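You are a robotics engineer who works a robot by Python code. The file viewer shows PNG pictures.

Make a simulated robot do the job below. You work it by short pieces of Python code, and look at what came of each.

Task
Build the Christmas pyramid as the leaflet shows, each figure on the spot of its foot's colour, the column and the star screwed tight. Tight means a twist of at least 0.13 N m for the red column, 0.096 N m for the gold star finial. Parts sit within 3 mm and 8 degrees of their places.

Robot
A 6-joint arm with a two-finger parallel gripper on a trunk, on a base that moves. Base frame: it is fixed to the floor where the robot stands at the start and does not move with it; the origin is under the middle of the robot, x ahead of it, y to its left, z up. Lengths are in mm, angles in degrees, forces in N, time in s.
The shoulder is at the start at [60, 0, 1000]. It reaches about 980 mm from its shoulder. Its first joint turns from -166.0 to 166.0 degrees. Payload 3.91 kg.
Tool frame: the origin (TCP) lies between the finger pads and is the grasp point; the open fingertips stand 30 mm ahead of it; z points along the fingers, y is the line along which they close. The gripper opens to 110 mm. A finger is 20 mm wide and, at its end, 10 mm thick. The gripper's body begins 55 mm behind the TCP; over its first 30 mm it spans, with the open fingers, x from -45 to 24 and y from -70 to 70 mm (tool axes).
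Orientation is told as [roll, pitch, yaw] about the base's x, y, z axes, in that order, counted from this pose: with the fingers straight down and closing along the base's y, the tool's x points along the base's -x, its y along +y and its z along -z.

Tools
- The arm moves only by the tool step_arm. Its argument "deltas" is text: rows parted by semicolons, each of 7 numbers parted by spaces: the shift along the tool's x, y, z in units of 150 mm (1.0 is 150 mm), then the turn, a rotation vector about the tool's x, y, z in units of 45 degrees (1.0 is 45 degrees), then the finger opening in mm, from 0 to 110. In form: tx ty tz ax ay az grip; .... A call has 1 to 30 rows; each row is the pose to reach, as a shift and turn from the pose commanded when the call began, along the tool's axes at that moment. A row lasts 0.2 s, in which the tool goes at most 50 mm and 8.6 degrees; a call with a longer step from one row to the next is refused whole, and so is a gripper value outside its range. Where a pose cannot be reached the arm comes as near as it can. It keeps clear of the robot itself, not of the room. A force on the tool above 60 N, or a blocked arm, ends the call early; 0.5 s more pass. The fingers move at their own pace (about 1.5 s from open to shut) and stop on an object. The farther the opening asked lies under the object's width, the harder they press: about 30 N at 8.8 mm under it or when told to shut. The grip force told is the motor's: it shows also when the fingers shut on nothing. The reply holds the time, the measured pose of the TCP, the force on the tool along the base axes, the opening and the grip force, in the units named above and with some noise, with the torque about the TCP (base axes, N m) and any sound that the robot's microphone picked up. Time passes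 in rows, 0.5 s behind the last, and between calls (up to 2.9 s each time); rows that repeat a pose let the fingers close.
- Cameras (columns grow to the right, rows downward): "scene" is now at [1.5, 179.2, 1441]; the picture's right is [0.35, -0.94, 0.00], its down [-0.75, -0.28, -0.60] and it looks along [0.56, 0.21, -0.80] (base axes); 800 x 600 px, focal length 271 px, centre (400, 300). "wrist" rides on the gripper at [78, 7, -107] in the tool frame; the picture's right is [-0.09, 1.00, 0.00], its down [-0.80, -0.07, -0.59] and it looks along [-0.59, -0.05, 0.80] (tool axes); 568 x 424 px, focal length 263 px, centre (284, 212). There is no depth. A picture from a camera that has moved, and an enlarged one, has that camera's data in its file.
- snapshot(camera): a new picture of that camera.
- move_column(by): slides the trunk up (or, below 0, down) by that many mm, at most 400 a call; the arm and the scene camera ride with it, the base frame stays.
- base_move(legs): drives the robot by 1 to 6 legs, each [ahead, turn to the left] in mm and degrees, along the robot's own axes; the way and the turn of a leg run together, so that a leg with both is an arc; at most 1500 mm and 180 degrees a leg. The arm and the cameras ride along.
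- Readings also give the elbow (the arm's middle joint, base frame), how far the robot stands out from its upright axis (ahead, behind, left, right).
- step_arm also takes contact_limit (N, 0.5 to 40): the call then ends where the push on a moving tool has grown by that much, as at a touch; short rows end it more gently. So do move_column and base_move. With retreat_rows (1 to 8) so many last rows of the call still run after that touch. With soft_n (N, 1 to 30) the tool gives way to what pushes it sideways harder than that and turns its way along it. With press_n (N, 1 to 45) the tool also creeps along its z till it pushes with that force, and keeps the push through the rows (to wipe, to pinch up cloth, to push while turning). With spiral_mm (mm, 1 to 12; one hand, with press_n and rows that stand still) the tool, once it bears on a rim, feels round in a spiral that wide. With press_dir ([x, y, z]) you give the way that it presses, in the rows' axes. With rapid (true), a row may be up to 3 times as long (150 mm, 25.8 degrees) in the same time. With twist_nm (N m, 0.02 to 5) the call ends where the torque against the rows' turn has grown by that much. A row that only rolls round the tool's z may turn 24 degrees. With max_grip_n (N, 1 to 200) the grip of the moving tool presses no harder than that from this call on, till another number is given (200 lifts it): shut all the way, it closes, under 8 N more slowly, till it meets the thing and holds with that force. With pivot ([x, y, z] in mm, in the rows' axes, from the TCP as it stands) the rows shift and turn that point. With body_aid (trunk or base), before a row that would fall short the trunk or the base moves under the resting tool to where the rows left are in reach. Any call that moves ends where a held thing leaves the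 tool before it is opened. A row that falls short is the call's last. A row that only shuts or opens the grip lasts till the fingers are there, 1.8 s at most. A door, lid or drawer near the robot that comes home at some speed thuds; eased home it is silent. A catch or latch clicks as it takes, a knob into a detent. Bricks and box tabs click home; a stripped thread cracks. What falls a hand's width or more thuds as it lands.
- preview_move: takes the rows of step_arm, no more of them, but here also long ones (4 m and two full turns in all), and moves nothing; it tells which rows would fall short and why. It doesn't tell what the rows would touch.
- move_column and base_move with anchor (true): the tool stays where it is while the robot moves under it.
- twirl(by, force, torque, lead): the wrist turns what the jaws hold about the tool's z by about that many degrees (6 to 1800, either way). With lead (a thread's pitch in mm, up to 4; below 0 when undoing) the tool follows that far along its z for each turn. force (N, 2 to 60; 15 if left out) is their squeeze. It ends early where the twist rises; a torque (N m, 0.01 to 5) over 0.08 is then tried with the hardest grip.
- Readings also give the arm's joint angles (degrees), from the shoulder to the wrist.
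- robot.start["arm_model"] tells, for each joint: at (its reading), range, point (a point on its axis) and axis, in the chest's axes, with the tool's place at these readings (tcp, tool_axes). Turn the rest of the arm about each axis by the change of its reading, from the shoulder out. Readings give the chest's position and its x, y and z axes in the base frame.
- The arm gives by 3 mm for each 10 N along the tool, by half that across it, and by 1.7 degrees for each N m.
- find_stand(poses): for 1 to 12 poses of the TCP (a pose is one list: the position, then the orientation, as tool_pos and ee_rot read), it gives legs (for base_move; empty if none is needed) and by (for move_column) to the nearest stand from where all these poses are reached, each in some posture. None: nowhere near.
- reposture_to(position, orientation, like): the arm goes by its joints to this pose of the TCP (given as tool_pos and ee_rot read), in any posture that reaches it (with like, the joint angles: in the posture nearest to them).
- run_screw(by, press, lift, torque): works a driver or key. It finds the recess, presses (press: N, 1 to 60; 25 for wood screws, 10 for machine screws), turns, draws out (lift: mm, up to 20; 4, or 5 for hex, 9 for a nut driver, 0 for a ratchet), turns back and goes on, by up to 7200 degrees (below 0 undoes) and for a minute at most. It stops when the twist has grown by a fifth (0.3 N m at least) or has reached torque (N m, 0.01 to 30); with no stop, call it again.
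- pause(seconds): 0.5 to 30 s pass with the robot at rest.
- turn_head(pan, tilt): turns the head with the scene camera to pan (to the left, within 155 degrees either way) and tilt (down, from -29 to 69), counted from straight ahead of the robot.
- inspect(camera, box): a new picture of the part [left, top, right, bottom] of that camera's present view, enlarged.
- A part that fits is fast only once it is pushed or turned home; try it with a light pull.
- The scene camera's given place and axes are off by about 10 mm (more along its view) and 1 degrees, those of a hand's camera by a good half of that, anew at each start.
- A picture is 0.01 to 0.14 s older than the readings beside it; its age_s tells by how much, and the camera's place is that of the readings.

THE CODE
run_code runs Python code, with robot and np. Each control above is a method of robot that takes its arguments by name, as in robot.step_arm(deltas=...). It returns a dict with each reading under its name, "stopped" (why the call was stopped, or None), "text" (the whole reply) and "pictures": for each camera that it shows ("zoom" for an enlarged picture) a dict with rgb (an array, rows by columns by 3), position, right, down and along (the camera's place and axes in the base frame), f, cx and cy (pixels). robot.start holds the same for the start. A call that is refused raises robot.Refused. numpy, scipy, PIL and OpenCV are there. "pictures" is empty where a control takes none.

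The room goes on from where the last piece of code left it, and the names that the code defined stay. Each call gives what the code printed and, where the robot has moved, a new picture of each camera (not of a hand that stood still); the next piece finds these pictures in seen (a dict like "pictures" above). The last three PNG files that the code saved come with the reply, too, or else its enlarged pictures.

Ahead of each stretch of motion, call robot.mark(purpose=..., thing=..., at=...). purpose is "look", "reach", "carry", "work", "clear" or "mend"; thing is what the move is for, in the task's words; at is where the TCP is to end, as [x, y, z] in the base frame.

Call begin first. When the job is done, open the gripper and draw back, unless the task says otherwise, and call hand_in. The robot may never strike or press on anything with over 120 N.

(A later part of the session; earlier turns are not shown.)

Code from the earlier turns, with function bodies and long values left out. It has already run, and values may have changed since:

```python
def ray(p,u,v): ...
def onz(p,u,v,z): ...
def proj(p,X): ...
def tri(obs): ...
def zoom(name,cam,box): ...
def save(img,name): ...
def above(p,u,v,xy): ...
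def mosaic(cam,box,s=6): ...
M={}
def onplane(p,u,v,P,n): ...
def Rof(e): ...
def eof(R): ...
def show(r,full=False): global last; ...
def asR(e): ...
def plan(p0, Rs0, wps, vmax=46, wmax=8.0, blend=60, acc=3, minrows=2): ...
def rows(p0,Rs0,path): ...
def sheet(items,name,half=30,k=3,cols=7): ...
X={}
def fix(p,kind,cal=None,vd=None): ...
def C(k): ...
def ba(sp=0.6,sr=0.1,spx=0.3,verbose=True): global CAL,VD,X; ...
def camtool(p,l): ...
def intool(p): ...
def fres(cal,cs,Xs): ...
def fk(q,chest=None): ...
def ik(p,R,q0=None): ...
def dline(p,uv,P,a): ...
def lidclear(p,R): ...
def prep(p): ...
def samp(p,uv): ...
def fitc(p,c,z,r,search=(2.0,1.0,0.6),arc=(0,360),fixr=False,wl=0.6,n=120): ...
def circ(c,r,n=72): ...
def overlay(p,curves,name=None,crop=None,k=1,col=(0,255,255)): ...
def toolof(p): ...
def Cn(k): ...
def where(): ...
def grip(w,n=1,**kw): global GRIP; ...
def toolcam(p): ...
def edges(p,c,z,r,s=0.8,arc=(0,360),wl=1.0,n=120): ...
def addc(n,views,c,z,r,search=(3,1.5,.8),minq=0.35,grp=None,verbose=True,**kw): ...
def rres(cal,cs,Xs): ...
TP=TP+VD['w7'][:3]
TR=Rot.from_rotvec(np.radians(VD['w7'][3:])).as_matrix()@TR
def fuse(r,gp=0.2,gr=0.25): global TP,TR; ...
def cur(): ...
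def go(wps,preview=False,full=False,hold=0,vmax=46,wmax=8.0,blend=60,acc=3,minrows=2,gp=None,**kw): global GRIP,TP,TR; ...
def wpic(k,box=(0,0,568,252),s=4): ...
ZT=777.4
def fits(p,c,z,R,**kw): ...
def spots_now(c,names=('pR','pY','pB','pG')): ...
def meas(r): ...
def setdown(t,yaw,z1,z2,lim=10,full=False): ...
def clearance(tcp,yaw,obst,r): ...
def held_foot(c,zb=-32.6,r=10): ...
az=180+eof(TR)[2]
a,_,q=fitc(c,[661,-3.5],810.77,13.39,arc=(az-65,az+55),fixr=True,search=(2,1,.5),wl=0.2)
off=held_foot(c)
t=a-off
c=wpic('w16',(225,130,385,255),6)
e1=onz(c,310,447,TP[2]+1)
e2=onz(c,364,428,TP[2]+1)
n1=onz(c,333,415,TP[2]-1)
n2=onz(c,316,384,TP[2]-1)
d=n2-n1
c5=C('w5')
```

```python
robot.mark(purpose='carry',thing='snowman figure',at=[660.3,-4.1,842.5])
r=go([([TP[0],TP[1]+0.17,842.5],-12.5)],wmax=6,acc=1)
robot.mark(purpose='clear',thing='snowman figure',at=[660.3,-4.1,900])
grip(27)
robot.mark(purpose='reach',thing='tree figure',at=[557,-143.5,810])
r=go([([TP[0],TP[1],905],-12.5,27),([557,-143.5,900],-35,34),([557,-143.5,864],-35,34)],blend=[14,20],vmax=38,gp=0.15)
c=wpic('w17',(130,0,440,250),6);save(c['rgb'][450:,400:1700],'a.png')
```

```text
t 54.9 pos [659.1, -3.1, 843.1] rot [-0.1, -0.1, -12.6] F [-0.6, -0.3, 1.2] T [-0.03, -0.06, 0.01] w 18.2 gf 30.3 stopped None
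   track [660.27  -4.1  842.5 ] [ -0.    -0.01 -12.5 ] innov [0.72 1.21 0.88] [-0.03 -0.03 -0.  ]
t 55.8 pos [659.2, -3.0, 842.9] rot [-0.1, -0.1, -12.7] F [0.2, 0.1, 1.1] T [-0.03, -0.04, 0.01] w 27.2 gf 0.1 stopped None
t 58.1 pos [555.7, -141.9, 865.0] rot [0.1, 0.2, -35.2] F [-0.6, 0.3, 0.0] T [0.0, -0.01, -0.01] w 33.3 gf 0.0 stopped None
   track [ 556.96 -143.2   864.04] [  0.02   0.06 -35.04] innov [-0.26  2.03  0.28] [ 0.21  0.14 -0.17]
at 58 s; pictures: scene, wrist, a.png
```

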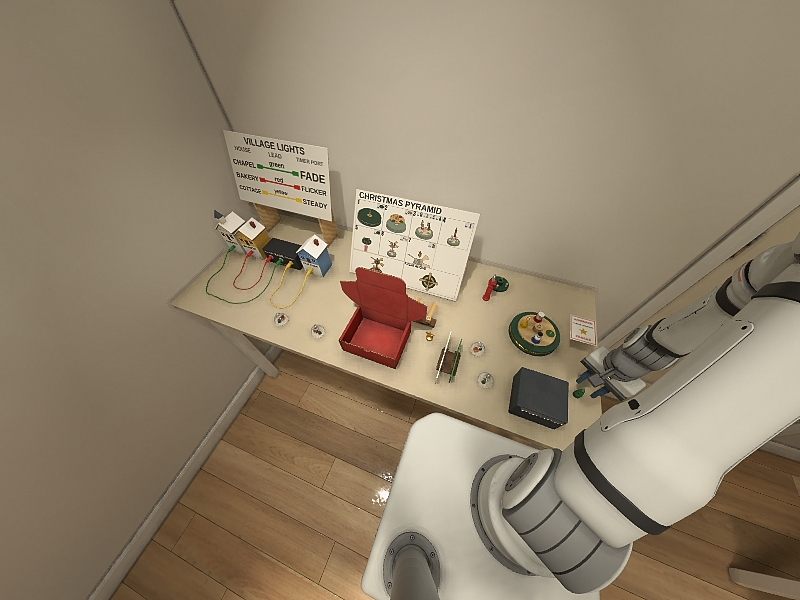

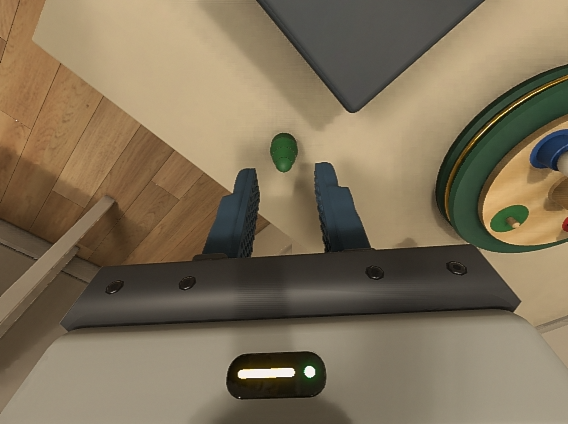

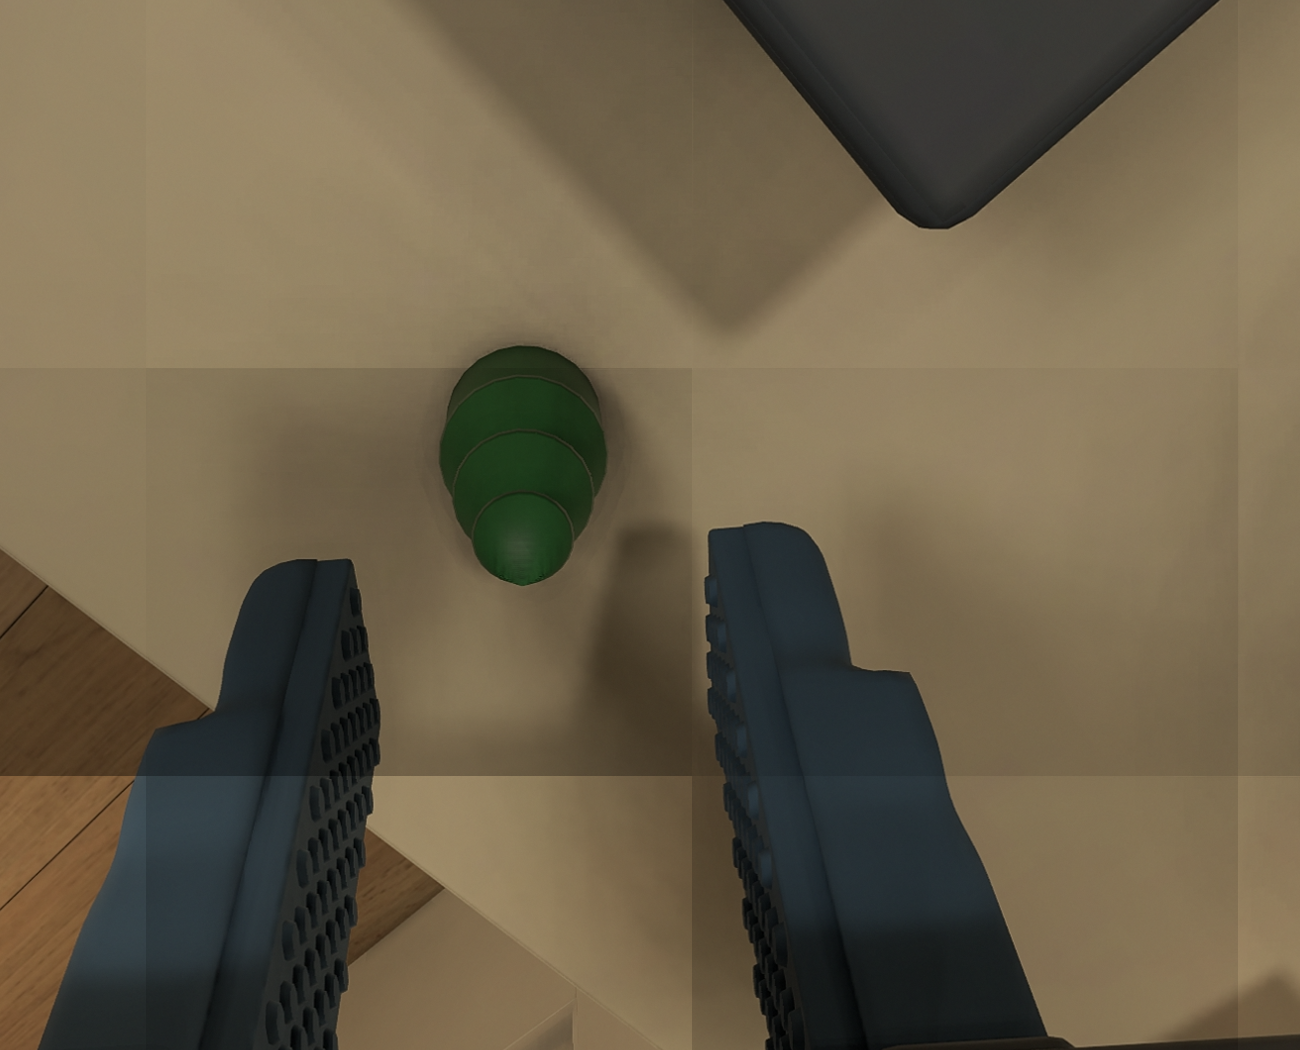

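```python
az=180+eof(TR)[2]
ft,rf,q=fitc(c,TP,ZT,10,arc=(az-60,az+60),search=(3,1.5,.7),fixr=True,wl=1);print(ft,q)
assert np.linalg.norm(ft[:2]-TP[:2])<3.5 and q>0.8
r=go([([ft[0],ft[1],810],-35,31)],vmax=14)
r=grip(8)
g=np.array([705.3,-40.0])
robot.mark(purpose='carry',thing='tree figure',at=[g[0],g[1],843.5])
r=go([([560,-141,900],-35),([640,-62,900],-35),([g[0],g[1],900],-35),([g[0],g[1],859],-35)],blend=[40,30,14],vmax=36,acc=4,gp=0.15)
c=wpic('w18',(200,40,440,255),6);save(c['rgb'][250:,:1200],'a.png')
```

```text
[ 556.78 -145.08  777.4 ] 1.0
t 59.5 pos [556.6, -145.0, 811.3] rot [0.1, 0.3, -35.2] F [-0.2, -0.2, -0.3] T [-0.01, 0.04, 0.0] w 32.0 gf 0.1 stopped None
   track [ 556.78 -145.08  810.  ] [  0.04   0.08 -34.99] innov [ 1.07 -1.09  0.92] [0.31 0.18 0.03]
t 60.3 pos [556.7, -144.1, 811.1] rot [0.1, 0.3, -35.2] F [0.1, 0.5, 0.5] T [0.01, 0.01, 0.03] w 19.4 gf 30.3 stopped None
t 63.1 pos [703.6, -40.1, 859.3] rot [-0.1, 0.1, -35.2] F [-0.3, 0.3, -0.8] T [-0.01, -0.01, 0.02] w 19.4 gf 29.8 stopped None
   track [705.3  -40.16 859.01] [ -0.02   0.01 -35.05] innov [-0.03 -1.07  0.07] [-0.05  0.1  -0.18]
at 63 s; pictures: scene, wrist, a.png
```

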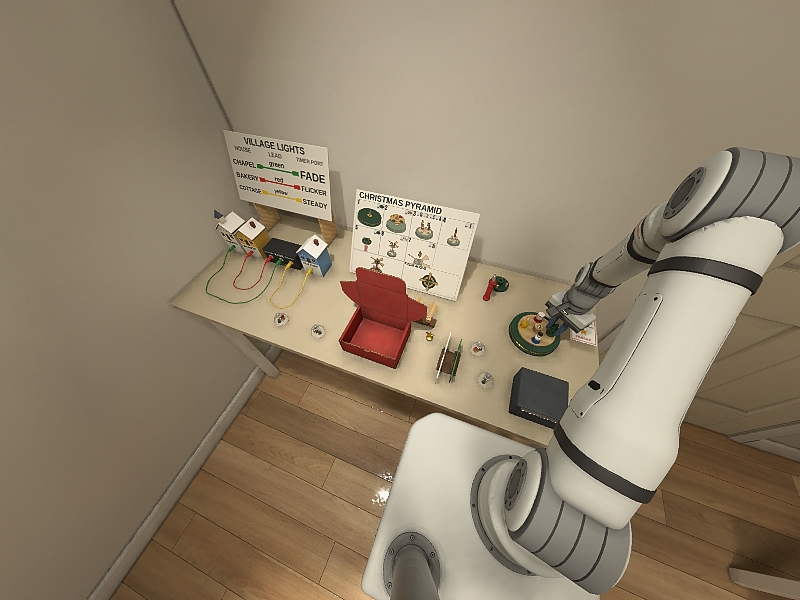

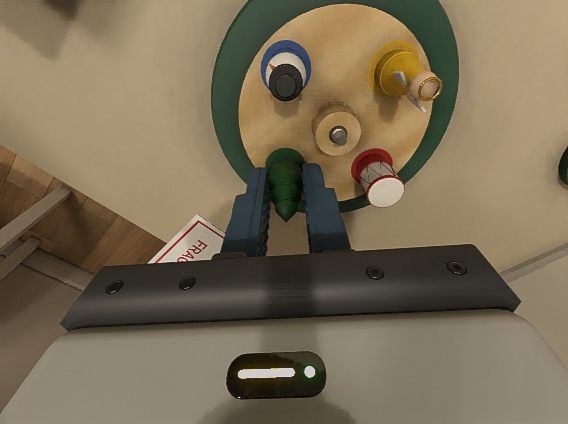

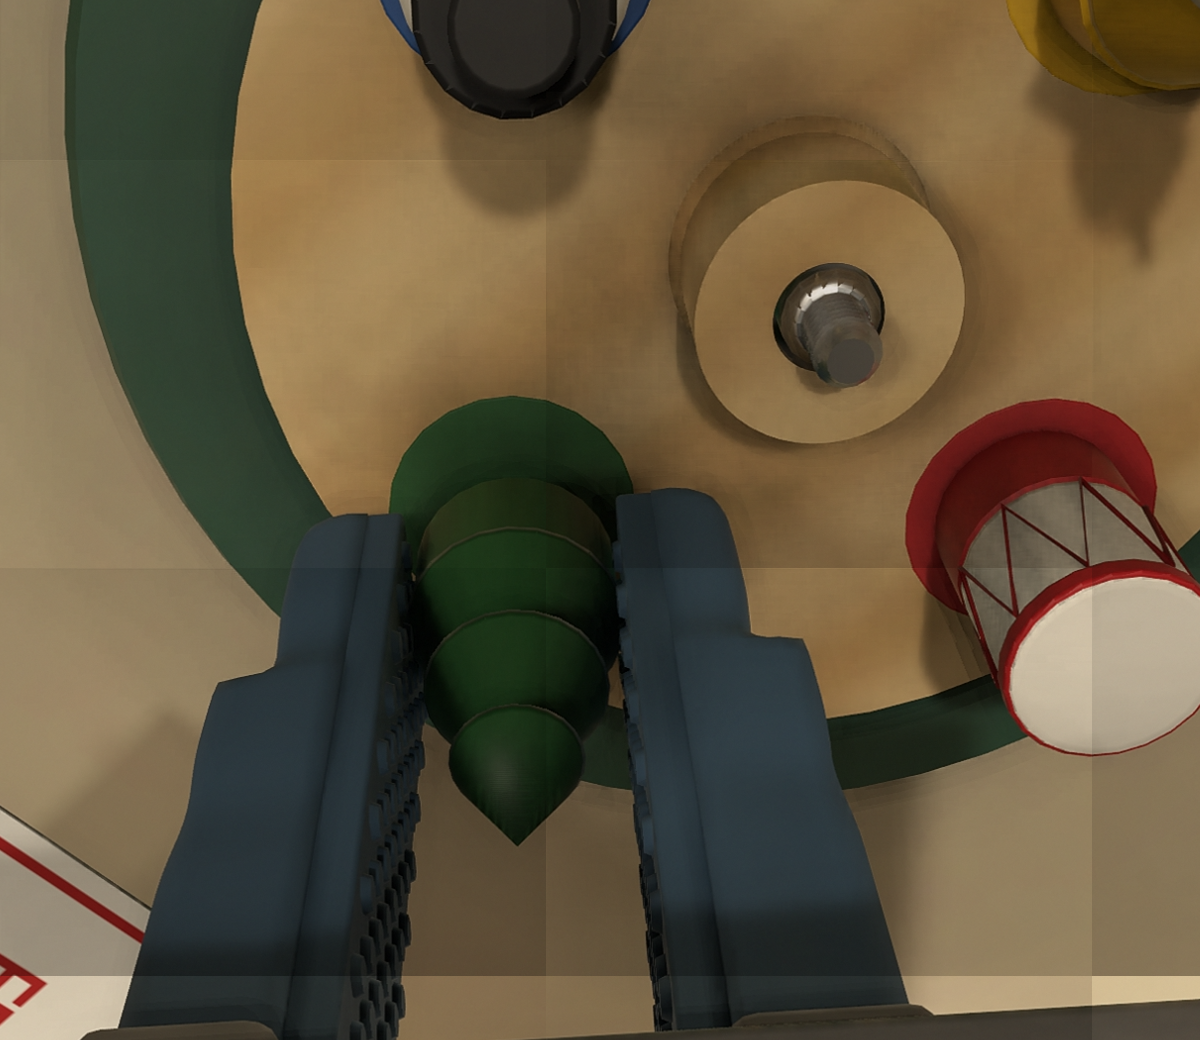

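```python
az=180+eof(TR)[2]
bo,q=fits(c,[701.3,-.5],828.9,11.9,search=(2,1,.5));print('boss top',bo,q, fitc(c,[701.3,-.5],828.9,11.9,search=(2,1,.5)))
a,_,q=fitc(c,g,810.77,13.39,arc=(az-75,az+75),fixr=True,search=(2,1,.5),wl=0.2);print('spot',a,q)
print('rim',fits(c,[701,0],810.77,55.75,search=(2,1,.5)))
for zb in (-32.6,-33.6): off=held_foot(c,zb)
print('tip',onz(c,517,250+846,TP[2]+13.5)-TP,onz(c,517,250+846,TP[2]+12.5)-TP, above(Cn('w17'),400+523,450+585,ft))
print('pin',onz(c,852,250+362,837.1))
```

```text
boss top [701.87  -1.12 828.84] 1.0 (array([701.84,  -1.11, 828.9 ]), np.float64(11.894514791537873), 1.0)
spot [705.34 -40.84 810.77] 1.0
rim (array([702.21,  -1.23, 810.36]), 0.6916666666666667)
foot [ -0.94   0.68 -32.6 ] 1.0
foot [ -0.59   0.37 -33.6 ] 1.0
tip [-1.92  1.7  13.5 ] [-1.31  1.19 12.5 ] [ 556.88 -144.96  821.91]
pin [702.95  -1.02 837.1 ]
at 63 s; pictures: none, as the robot has not moved
```

```python
t=a-[-0.8,0.55,0]
r=go([([t[0],t[1],856.5],-35),([t[0],t[1],840],-35)],vmax=3,blend=1,acc=1,contact_limit=9)
c=wpic('w19',(200,40,440,255),4);save(c['rgb'],'a.png')
```

```text
t 65.2 pos [704.2, -42.1, 844.7] rot [0.0, 0.0, -35.2] F [0.4, -0.4, 1.1] T [-0.02, -0.01, -0.04] w 19.4 gf 30.1 stopped stopped in row 7: the force on the tool changed by as much as was asked; the commanded pose now lies on the row's line, as far along as the tool got
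   stopped at [706.14 -41.39 844.87] measured [705.68 -42.15 844.87]
at 65 s; pictures: scene, wrist, a.png
```

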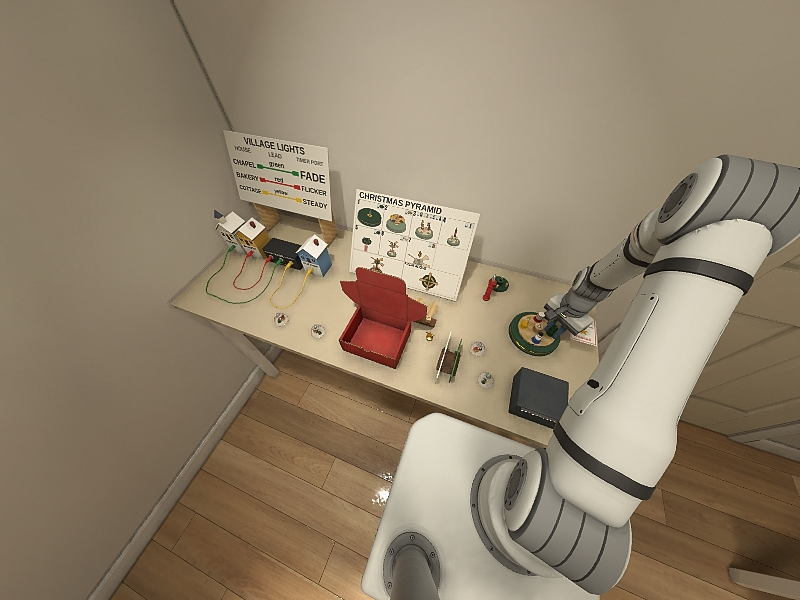

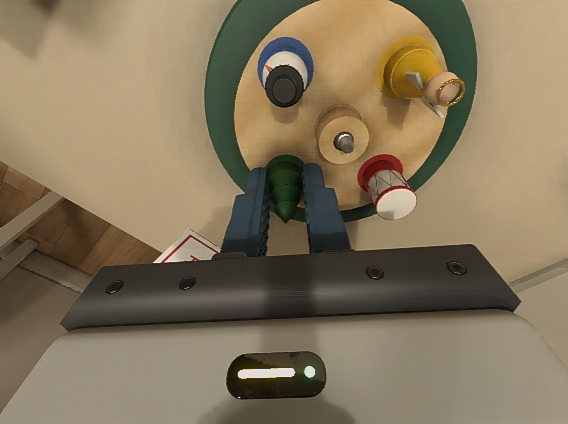

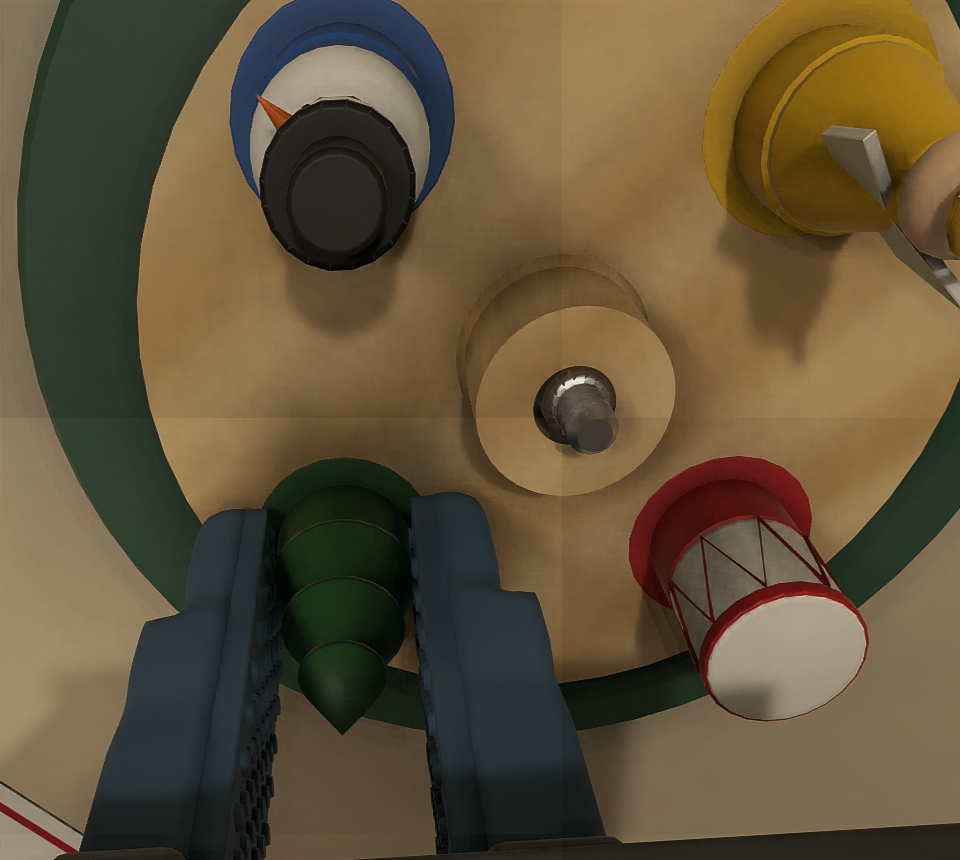

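```python
c13=Cn('w13')
print('leaflet BR',onz(c13,1672,533,ZT+5),'side bottom',onz(c13,1686,985,ZT))
print('leaflet TR',tri([(C('s0'),(474.5-250)*6,(151.3-130)*6),(C('s1'),300+840,204)]))
print(X['lfc'])
a2,_,q=fitc(c,a,810.77,13.39,arc=(az-45,az+45),fixr=True,search=(1.5,.5),wl=0.2);print('spot',a2,q)
print('foot on disc plane',fitc(c,a2,810.77,10,arc=(az-45,az+45),fixr=True,search=(1.2,.5),wl=1))
print('boss',fits(c,[701.3,-.5],828.9,11.9,search=(2,1,.5)))
```

```text
leaflet BR [720.61 263.39 782.4 ] side bottom [841.98 276.44 777.4 ]
leaflet TR (array([ 866.66,  278.89, 1044.53]), [0.4, 0.4])
[723.95 273.68 789.65]
spot [705.13 -40.52 810.77] 1.0
foot on disc plane (array([705.73, -41.06, 810.77]), 10, 0.975)
boss (array([701.21,  -0.97, 829.48]), 0.9916666666666667)
at 65 s; pictures: none, as the robot has not moved
```

```python
TP[2]-=0.5
robot.mark(purpose='clear',thing='tree figure',at=[706,-41,905])
grip(27)
robot.mark(purpose='reach',thing='red column',at=[789,176.5,858])
r=go([([TP[0],TP[1],915],-35,27),([770,135,962],-7,40),([789,176.5,958],0,42),([789,176.5,936],0,42)],blend=[18,30,12],vmax=38,gp=0.15)
c=wpic('w20',(0,0,568,252),4);save(c['rgb'][100:,:1700],'a.png')
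```

```text
t 65.9 pos [703.8, -42.2, 844.2] rot [-0.1, 0.0, -35.2] F [0.4, -0.3, 0.4] T [0.03, -0.01, 0.03] w 27.5 gf 0.0 stopped None
t 68.6 pos [789.1, 178.1, 936.8] rot [-0.2, 0.1, -0.1] F [-0.1, 0.8, -0.6] T [-0.03, -0.01, 0.05] w 41.4 gf 0.0 stopped None
   track [789.04 176.89 936.11] [-0.09  0.01 -0.03] innov [0.24 2.63 0.73] [-0.37  0.06 -0.11]
at 69 s; pictures: scene, wrist, a.png
```

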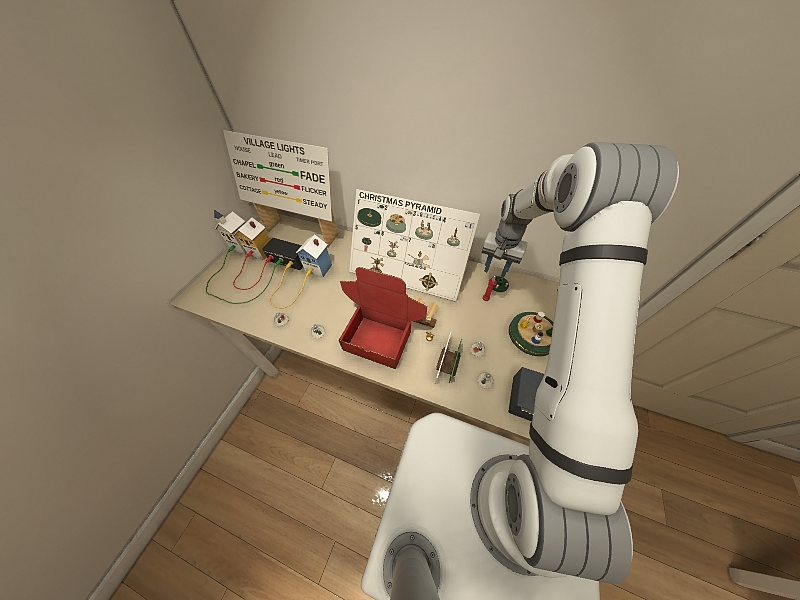

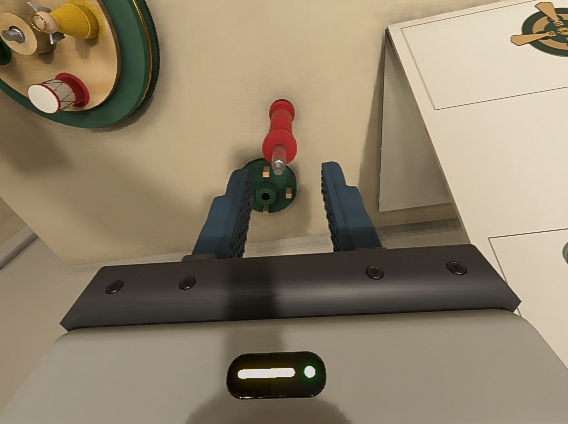

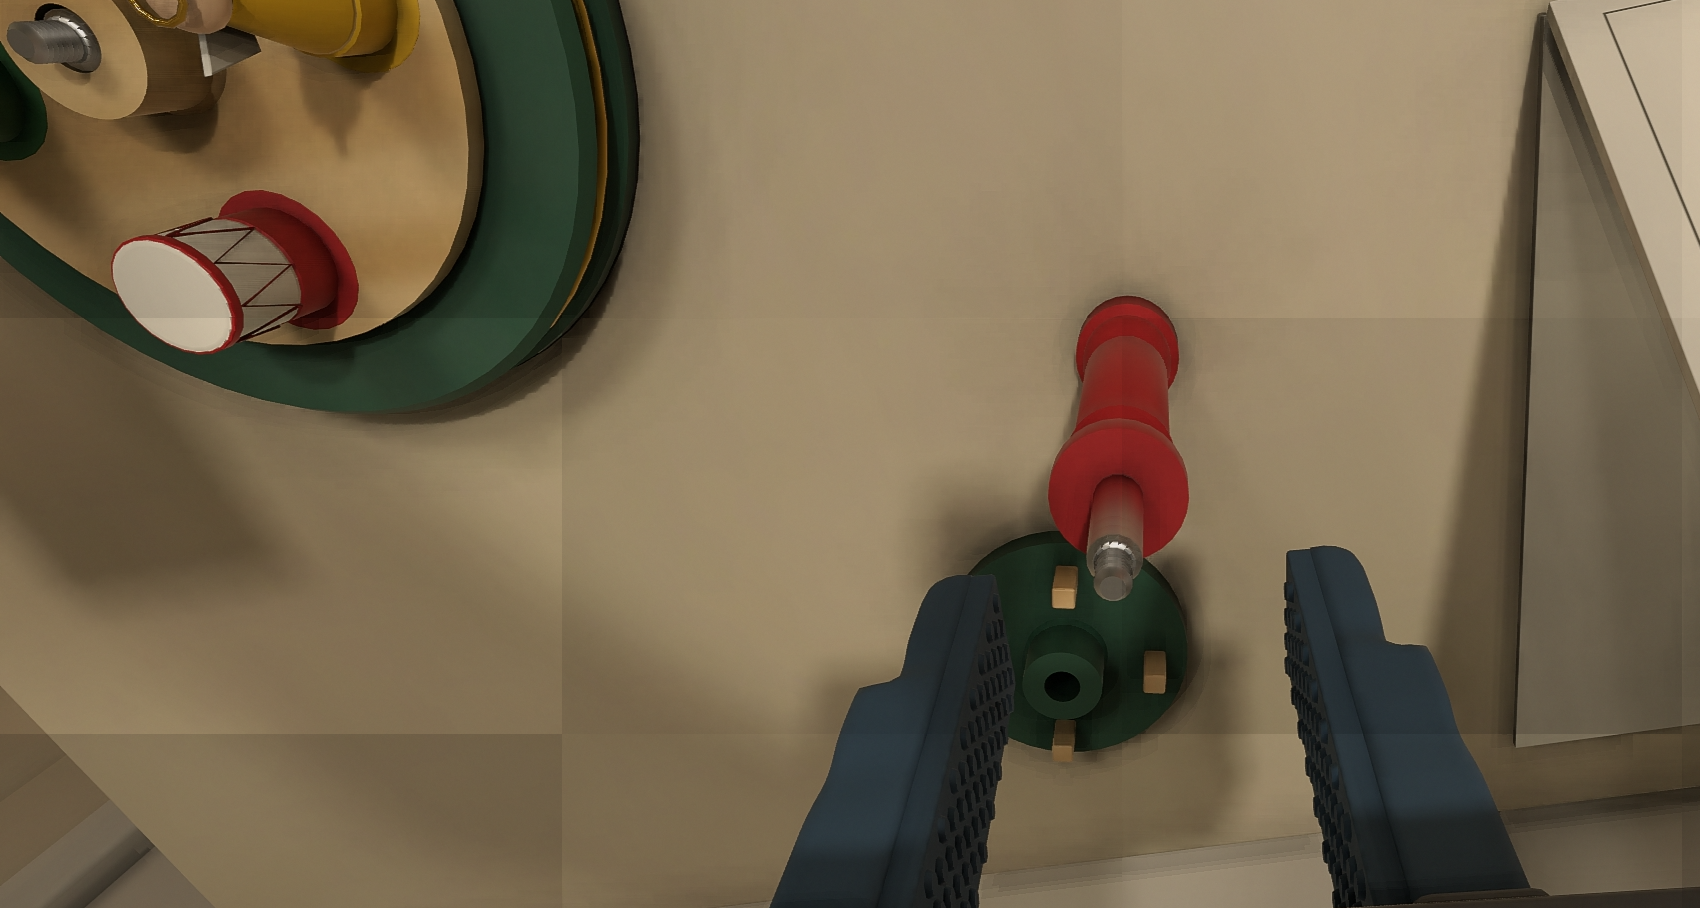

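```python
print('hub',fitc(c,onz(c,1062,786,802.6),802.6,4.93,search=(1.5,.6)),X['hubh'],'pin',onz(c,20,143,837.1),X['pin'])
f0=fitc(c,onz(c,1127,450,ZT),ZT,12.9,arc=(130,230),search=(2,1,.5),fixr=True,wl=1);print('foot',f0)
for zz in (862,863,864,865):print(zz,fitc(c,f0[0],zz,12.9,arc=(-110,110),search=(2,1,.5),wl=1))
print('tip',above(c,1113,681,f0[0]))
for k in ('s1','s7','s0'):
    ck=C(k);print(k,fitc(ck,[789.5,173.5],863.8,12.9,search=(3,1.5,.6),wl=1),fitc(ck,[789.5,173.5],ZT,12.9,arc=(110,250),search=(3,1.5,.6),wl=1,fixr=True))
```

```text
hub (array([865.64, 147.66, 802.6 ]), np.float64(4.887114835959605), 1.0) [863.98 147.68 802.6 ] pin [704.05  -1.58 837.1 ] [702.45  -0.96 837.15]
foot (array([785.66, 172.91, 777.4 ]), 12.9, 0.9916666666666667)
862 (array([787.8 , 172.16, 862.  ]), np.float64(12.845582738608416), 0.825)
863 (array([787.38, 172.22, 863.  ]), np.float64(12.776428622309128), 0.825)
864 (array([786.96, 172.29, 864.  ]), np.float64(12.705345269819672), 0.825)
865 (array([786.54, 172.35, 865.  ]), np.float64(12.635159731063837), 0.825)
tip [785.57 172.34 898.99]
s1 (array([787.99, 173.05, 863.8 ]), np.float64(12.645212125092758), 0.55) (array([790.09, 173.01, 777.4 ]), 12.9, 0.5666666666666667)
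s7 (array([787.7 , 173.27, 863.8 ]), np.float64(12.645889853652399), 0.5166666666666667) (array([789.88, 173.22, 777.4 ]), 12.9, 0.6083333333333333)
s0 (array([790.34, 173.13, 863.8 ]), np.float64(12.63059529165725), 0.5833333333333334) (array([793.04, 173.03, 777.4 ]), 12.9, 0.5916666666666667)
at 69 s; pictures: none, as the robot has not moved
```

```python
r=go([([786.9,172.4,905],0,40),([786.9,172.4,858],0,36)],vmax=18,blend=10)
c=wpic('w21',(225,95,355,255),6);save(c['rgb'],'a.png')
for zz in (862,863,864,865):print(zz,fitc(c,TP,zz,12.8,arc=(-110,110),search=(3,1,.5),wl=1))
f0=fitc(c,TP,ZT,12.9,arc=(130,230),search=(3,1,.5),fixr=True,wl=1);print('foot',f0)
```

```text
t 70.6 pos [784.8, 174.2, 859.1] rot [0.2, -0.1, 0.2] F [-0.5, 0.2, -0.4] T [0.02, -0.01, 0.01] w 36.3 gf 0.1 stopped None
   track [786.9 172.4 858. ] [ 0.04 -0.01  0.06] innov [-0.65  1.82 -0.18] [ 0.16 -0.04  0.25]
862 (array([790.19, 172.35, 862.  ]), np.float64(13.305491087305512), 0.8)
863 (array([789.41, 172.41, 863.  ]), np.float64(13.176130185054891), 0.8)
864 (array([788.63, 172.47, 864.  ]), np.float64(13.047693570608462), 0.8083333333333333)
865 (array([787.84, 172.54, 865.  ]), np.float64(12.919610588456642), 0.8083333333333333)
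foot (array([785.29, 172.5 , 777.4 ]), 12.9, 1.0)
at 71 s; pictures: scene, wrist, a.png
```

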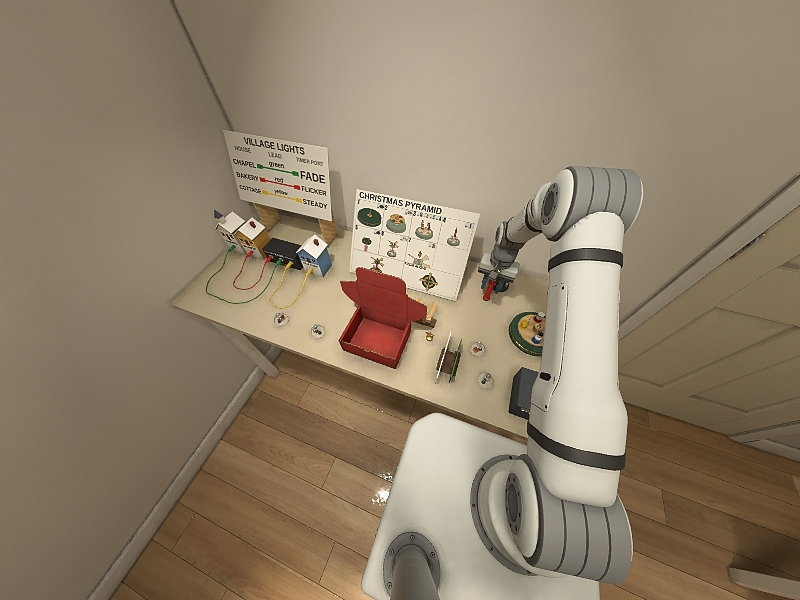

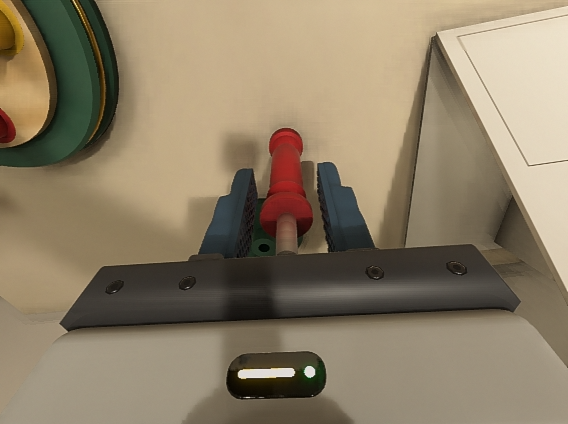

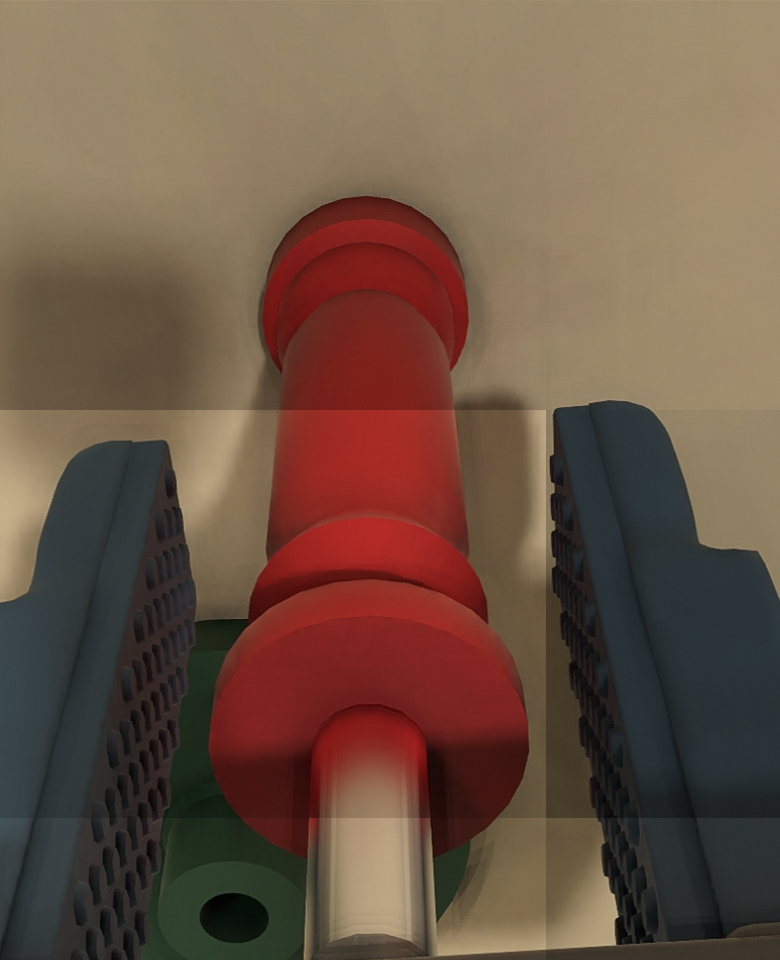

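```python
r=go([([785.4,172.5,858],0,31)],acc=1)
r=grip(10)
robot.mark(purpose='carry',thing='red column',at=[701.6,-0.8,910])
wp=[([785.4,172.5,905],0),([765,130,965],0),([701.6,-0.8,965],0),([701.6,-0.8,926],0)]
r=go(wp,blend=[30,30,14],vmax=36,acc=4,gp=0.15)
c=wpic('w22',(190,40,390,255),6);save(c['rgb'],'a.png')
z=zoom('s22','scene',[505,290,572,355]);M['s22']=z;save(z['rgb'],'b.png')
```

```text
t 71.4 pos [782.7, 172.6, 858.8] rot [0.2, -0.1, 0.2] F [-0.3, -0.6, 0.2] T [-0.01, -0.03, 0.02] w 31.4 gf 0.1 stopped None
   track [785.4 172.5 858. ] [0.05 0.   0.07] innov [-1.1   0.29  0.78] [0.21 0.01 0.28]
t 71.9 pos [782.9, 172.6, 858.6] rot [0.2, 0.0, 0.2] F [0.5, 0.4, 1.1] T [0.01, 0.0, -0.01] w 23.6 gf 29.8 stopped None
t 74.7 pos [701.7, -0.8, 927.2] rot [0.2, 0.0, 0.2] F [-0.4, 0.3, 0.1] T [-0.01, 0.03, 0.01] w 23.6 gf 30.0 stopped None
   track [701.69  -0.75 926.1 ] [ 0.03 -0.    0.09] innov [0.58 0.33 0.65] [ 0.13 -0.01  0.38]
at 75 s; pictures: scene, wrist, a.png, b.png
```

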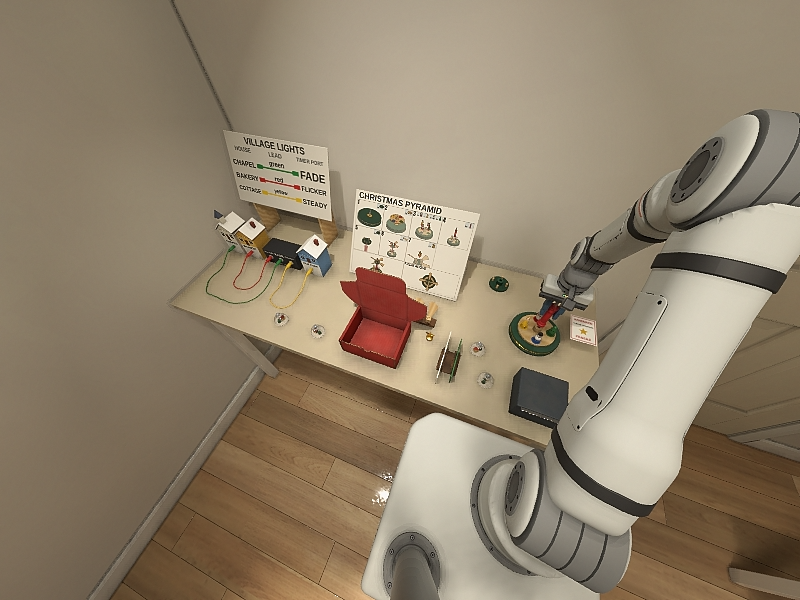

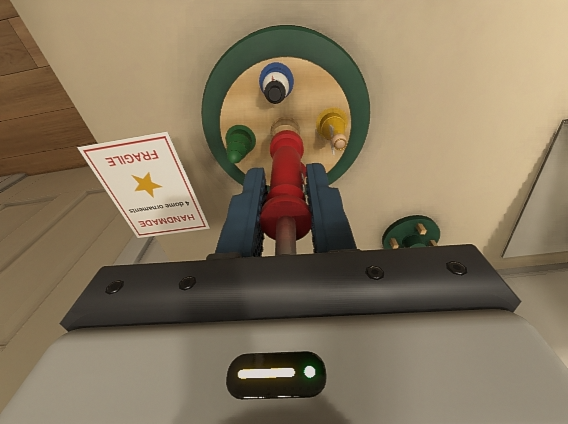

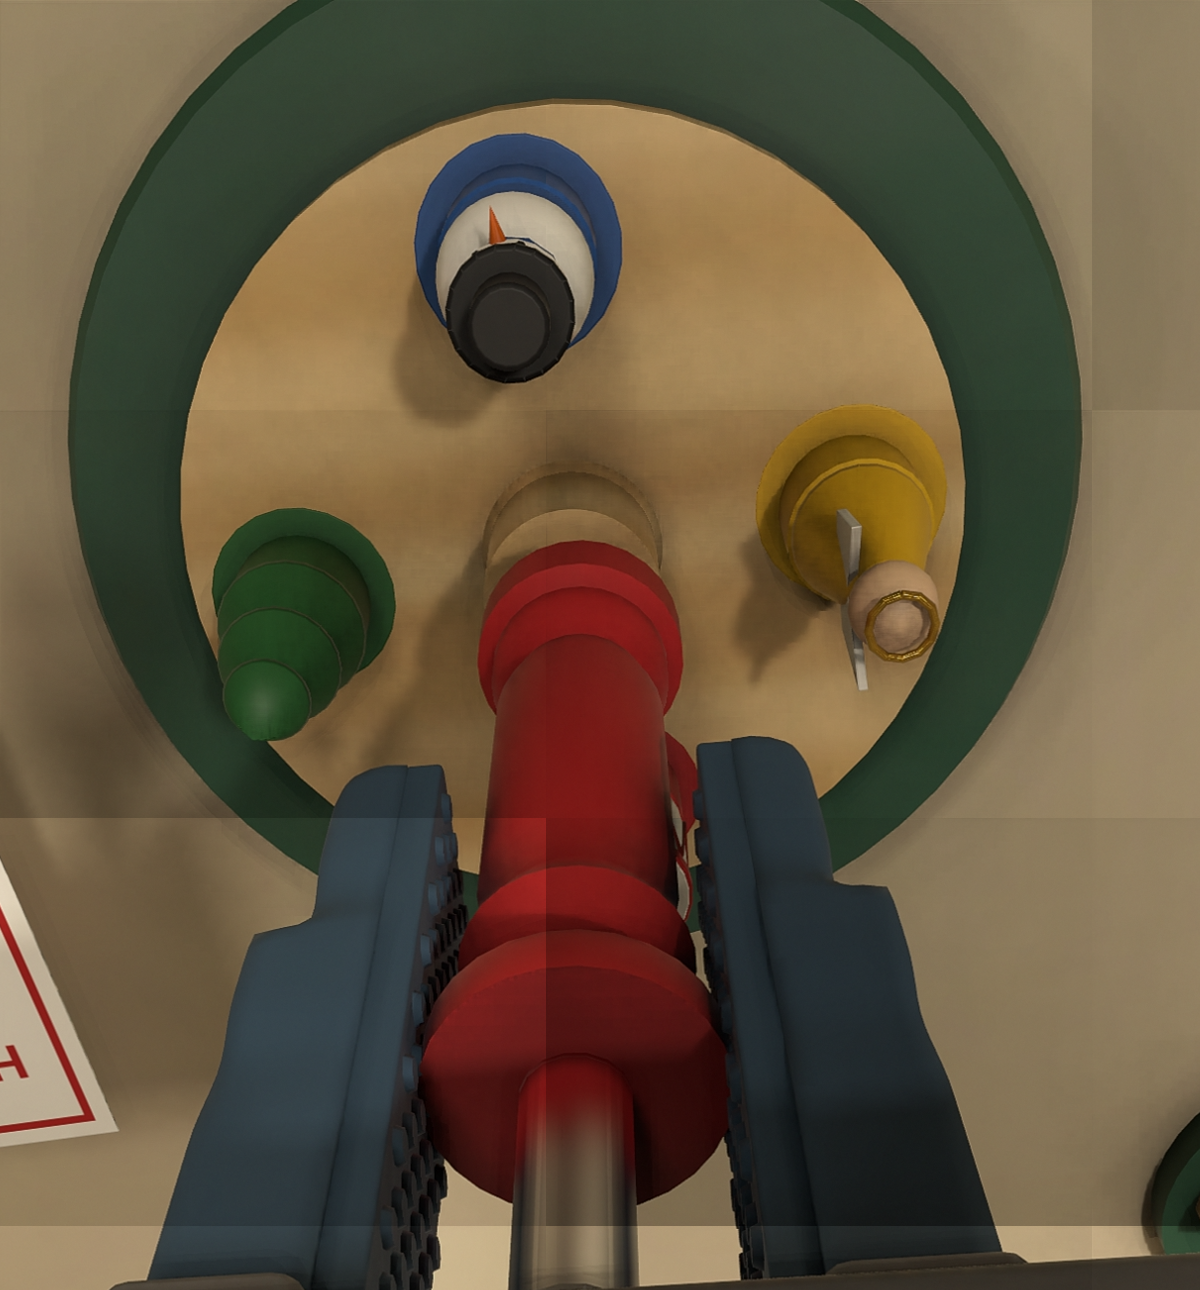

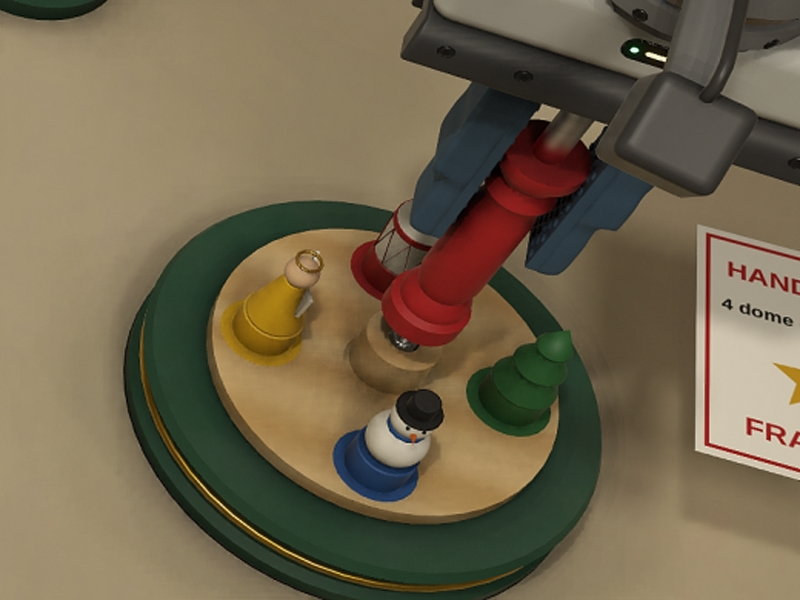

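```python
az=180
rim,q=fits(c,[701.5,-.8],810.77,55.75,search=(2,1,.5),arc=(50,310));print('rim',rim,q)
dz=rim[2]-810.77
print('boss',fitc(c,rim,828.9+dz,11.9,arc=(130,230),search=(1.5,.6),fixr=True,wl=1))
print('base sil',fitc(c,rim,804.6+dz,72.5,arc=(50,310),search=(1.2,.5),wl=2))
for k,zc in (('w18',0),('w19',0.58)):
    cc=Cn(k);b,q=fits(cc,[701.5,-1],828.9,11.9,search=(2,1,.5));uv={'w18':(852,612),'w19':(594,434)}[k]
    print(k,'boss',b,'pin-boss',onz(cc,*uv,b[2]+8.2)-b,onz(cc,*uv,b[2]+9.2)-b,'rim',fitc(cc,b,b[2]-18.13,55.75,search=(1,.5),fixr=True)[0]-b)
foot=fitc(c,TP,TP[2]-80.6,12.9,arc=(130,230),search=(3,1,.5),fixr=True,wl=1);print('foot',foot[0]-TP,foot[2])
cap,q=fits(c,TP,TP[2]+10.3,12.49,arc=(0,360),search=(2,1,.5),wl=1);print('cap',cap-TP,q,fitc(c,TP,TP[2]+10.3,12.49,search=(2,1,.5),wl=1))
c21=Cn('w21');print('before',fitc(c21,[785.3,172.5],868.3,12.49,search=(2,1,.5),wl=1))
```

```text
rim [702.62  -1.4  810.18] 0.9166666666666666
boss (array([702.5 ,  -1.3 , 828.31]), 11.9, 1.0)
base sil (array([702.38,  -1.07, 804.01]), np.float64(72.1711401414179), 0.6583333333333333)
w18 boss [701.87  -1.12 828.84] pin-boss [1.11 0.09 8.2 ] [0.67 0.17 9.2 ] rim [  0.19   0.01 -18.13]
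w19 boss [701.21  -0.97 829.49] pin-boss [0.59 0.53 8.2 ] [0.1  0.61 9.2 ] rim [ -0.2    0.68 -18.13]
foot [  0.13   0.54 -80.6 ] 1.0
cap [ 0.16 -0.05 10.3 ] 0.7666666666666667 (array([701.84,  -0.8 , 936.4 ]), np.float64(12.48935966531305), 0.7666666666666667)
before (array([785.28, 172.75, 868.3 ]), np.float64(12.487042133583637), 0.8083333333333333)
at 75 s; pictures: none, as the robot has not moved
```

```python
t=np.array([702.6,-1.0])-(foot[0]-TP)[:2]
r=go([([t[0],t[1],923],0),([t[0],t[1],907],0)],vmax=2.5,blend=1,acc=1,contact_limit=5,full=True)
c=wpic('w23',(190,40,390,255),6)
z=zoom('s23','scene',[515,300,565,345]);M['s23']=z;save(z['rgb'],'b.png')
rim,q=fits(c,[702.5,-1],810.2,55.75,search=(2,1,.5),arc=(50,310));print('rim',rim,q)
foot=fitc(c,TP,TP[2]-80.6,12.9,arc=(130,230),search=(3,1,.5),fixr=True,wl=1);print('foot',foot[0],foot[0]-TP,foot[2])
```

```text
time_s: 76.6
tool_pos: [701.1, -0.8, 914.5]
ee_rot: [-0.1, 0.0, 0.1]
contact_force: [1.5, 4.2, -2.0]
torque: [-0.09, -0.01, -0.03]
gripper_width: 23.6
grip_force: 29.8
joint angles: [5.9, 36.9, 0.0, 111.9, -0.1, 31.1, -1.0]
elbow: [477.2, 2.9, 1417.7]
joints allow a turn about the tool's z of: [170.0, -170.0]
trunk travel left (down, up): [-544.0, 66.0]
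robot x, y, heading: [145.6, 1.9, 4.8]
stands out: [603.0, 260.0, 268.0, 263.0]
chest position: [147.0, 3.5, 1119.7]
chest axes: [[0.9963, 0.0859, -0.0004], [-0.0859, 0.9963, -0.0004], [0.0004, 0.0005, 1.0]]
head pan, tilt: [20.5, 53.0]
stopped in row 7: the force on the tool changed by as much as was asked; the commanded pose now lies on the row's line, as far along as the tool got
   stopped at [702.47  -1.54 913.96] measured [702.23   0.29 913.96]
rim [701.84  -1.53 811.31] 0.8833333333333333
foot [702.66  -1.41 833.36] [  0.19   0.12 -80.6 ] 0.8833333333333333
at 77 s; pictures: scene, wrist, b.png
```

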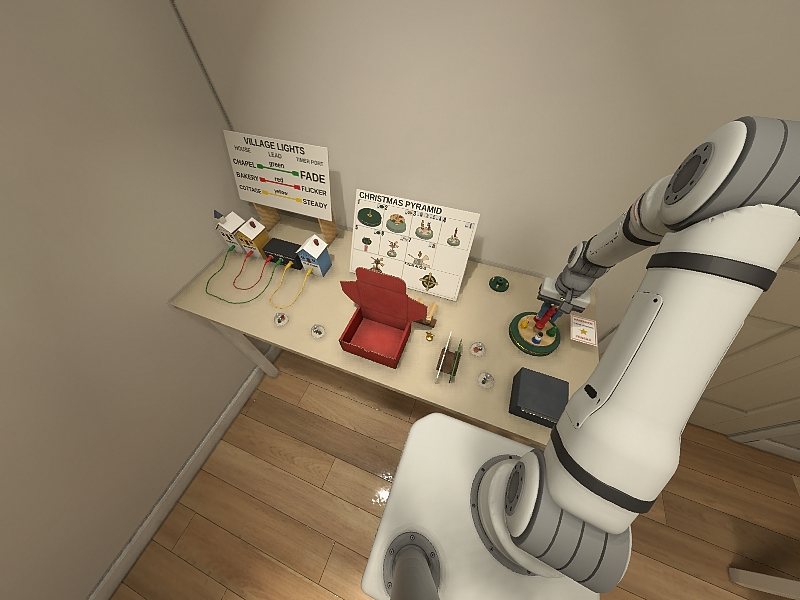

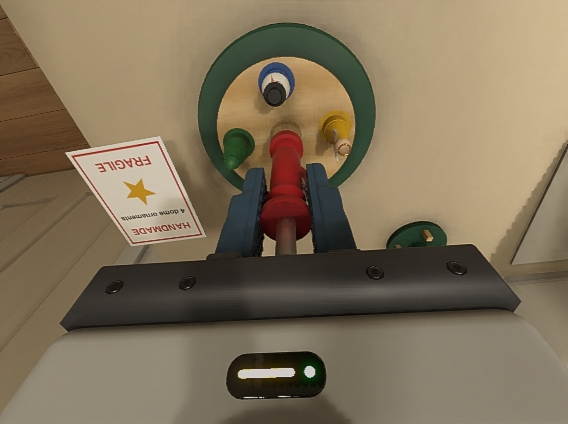

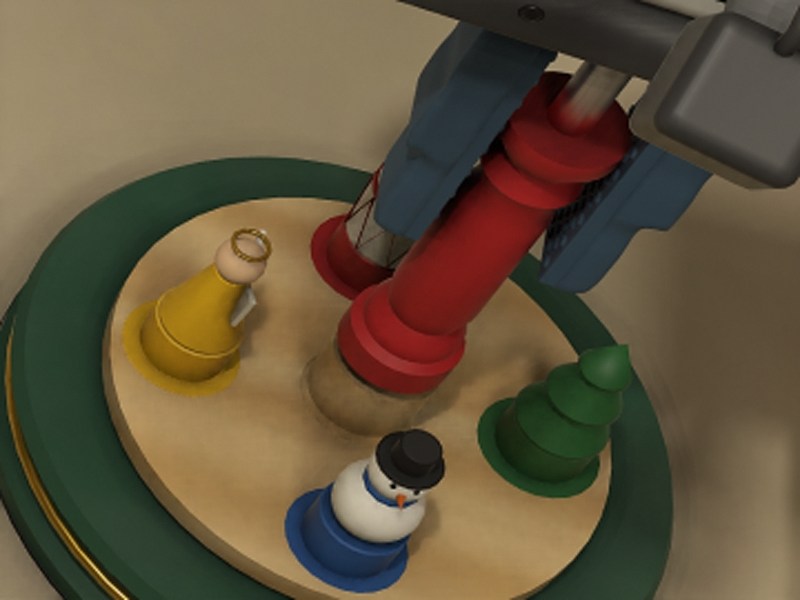

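```python
robot.mark(purpose='work',thing='red column',at=[702.7,-0.9,910])
r=go([(TP+[0.2,0.65,-0.6],0)],acc=1,hold=2,full=True)
```

```text
time_s: 77.4
tool_pos: [701.1, -0.7, 914.5]
ee_rot: [-0.2, -0.1, -0.2]
contact_force: [1.9, 2.0, 1.4]
mean force: [1.9, 1.87, 0.84]
torque: [-0.05, 0.02, 0.04]
gripper_width: 23.6
grip_force: 29.7
joint angles: [5.8, 36.9, 0.0, 111.9, -0.2, 31.0, -0.4]
elbow: [476.5, 6.7, 1416.2]
joints allow a turn about the tool's z of: [170.0, -170.0]
trunk travel left (down, up): [-544.0, 66.0]
robot x, y, heading: [145.6, 1.9, 4.8]
stands out: [602.0, 260.0, 268.0, 263.0]
chest position: [147.0, 3.2, 1119.7]
chest axes: [[0.9963, 0.0859, -0.0003], [-0.0859, 0.9963, -0.0002], [0.0003, 0.0002, 1.0]]
head pan, tilt: [20.5, 53.0]
   track [702.67  -0.89 913.36] [-0.03  0.   -0.05] innov [-0.09  0.39  0.19] [-0.13  0.01 -0.19]
at 77 s; pictures: scene, wrist
```

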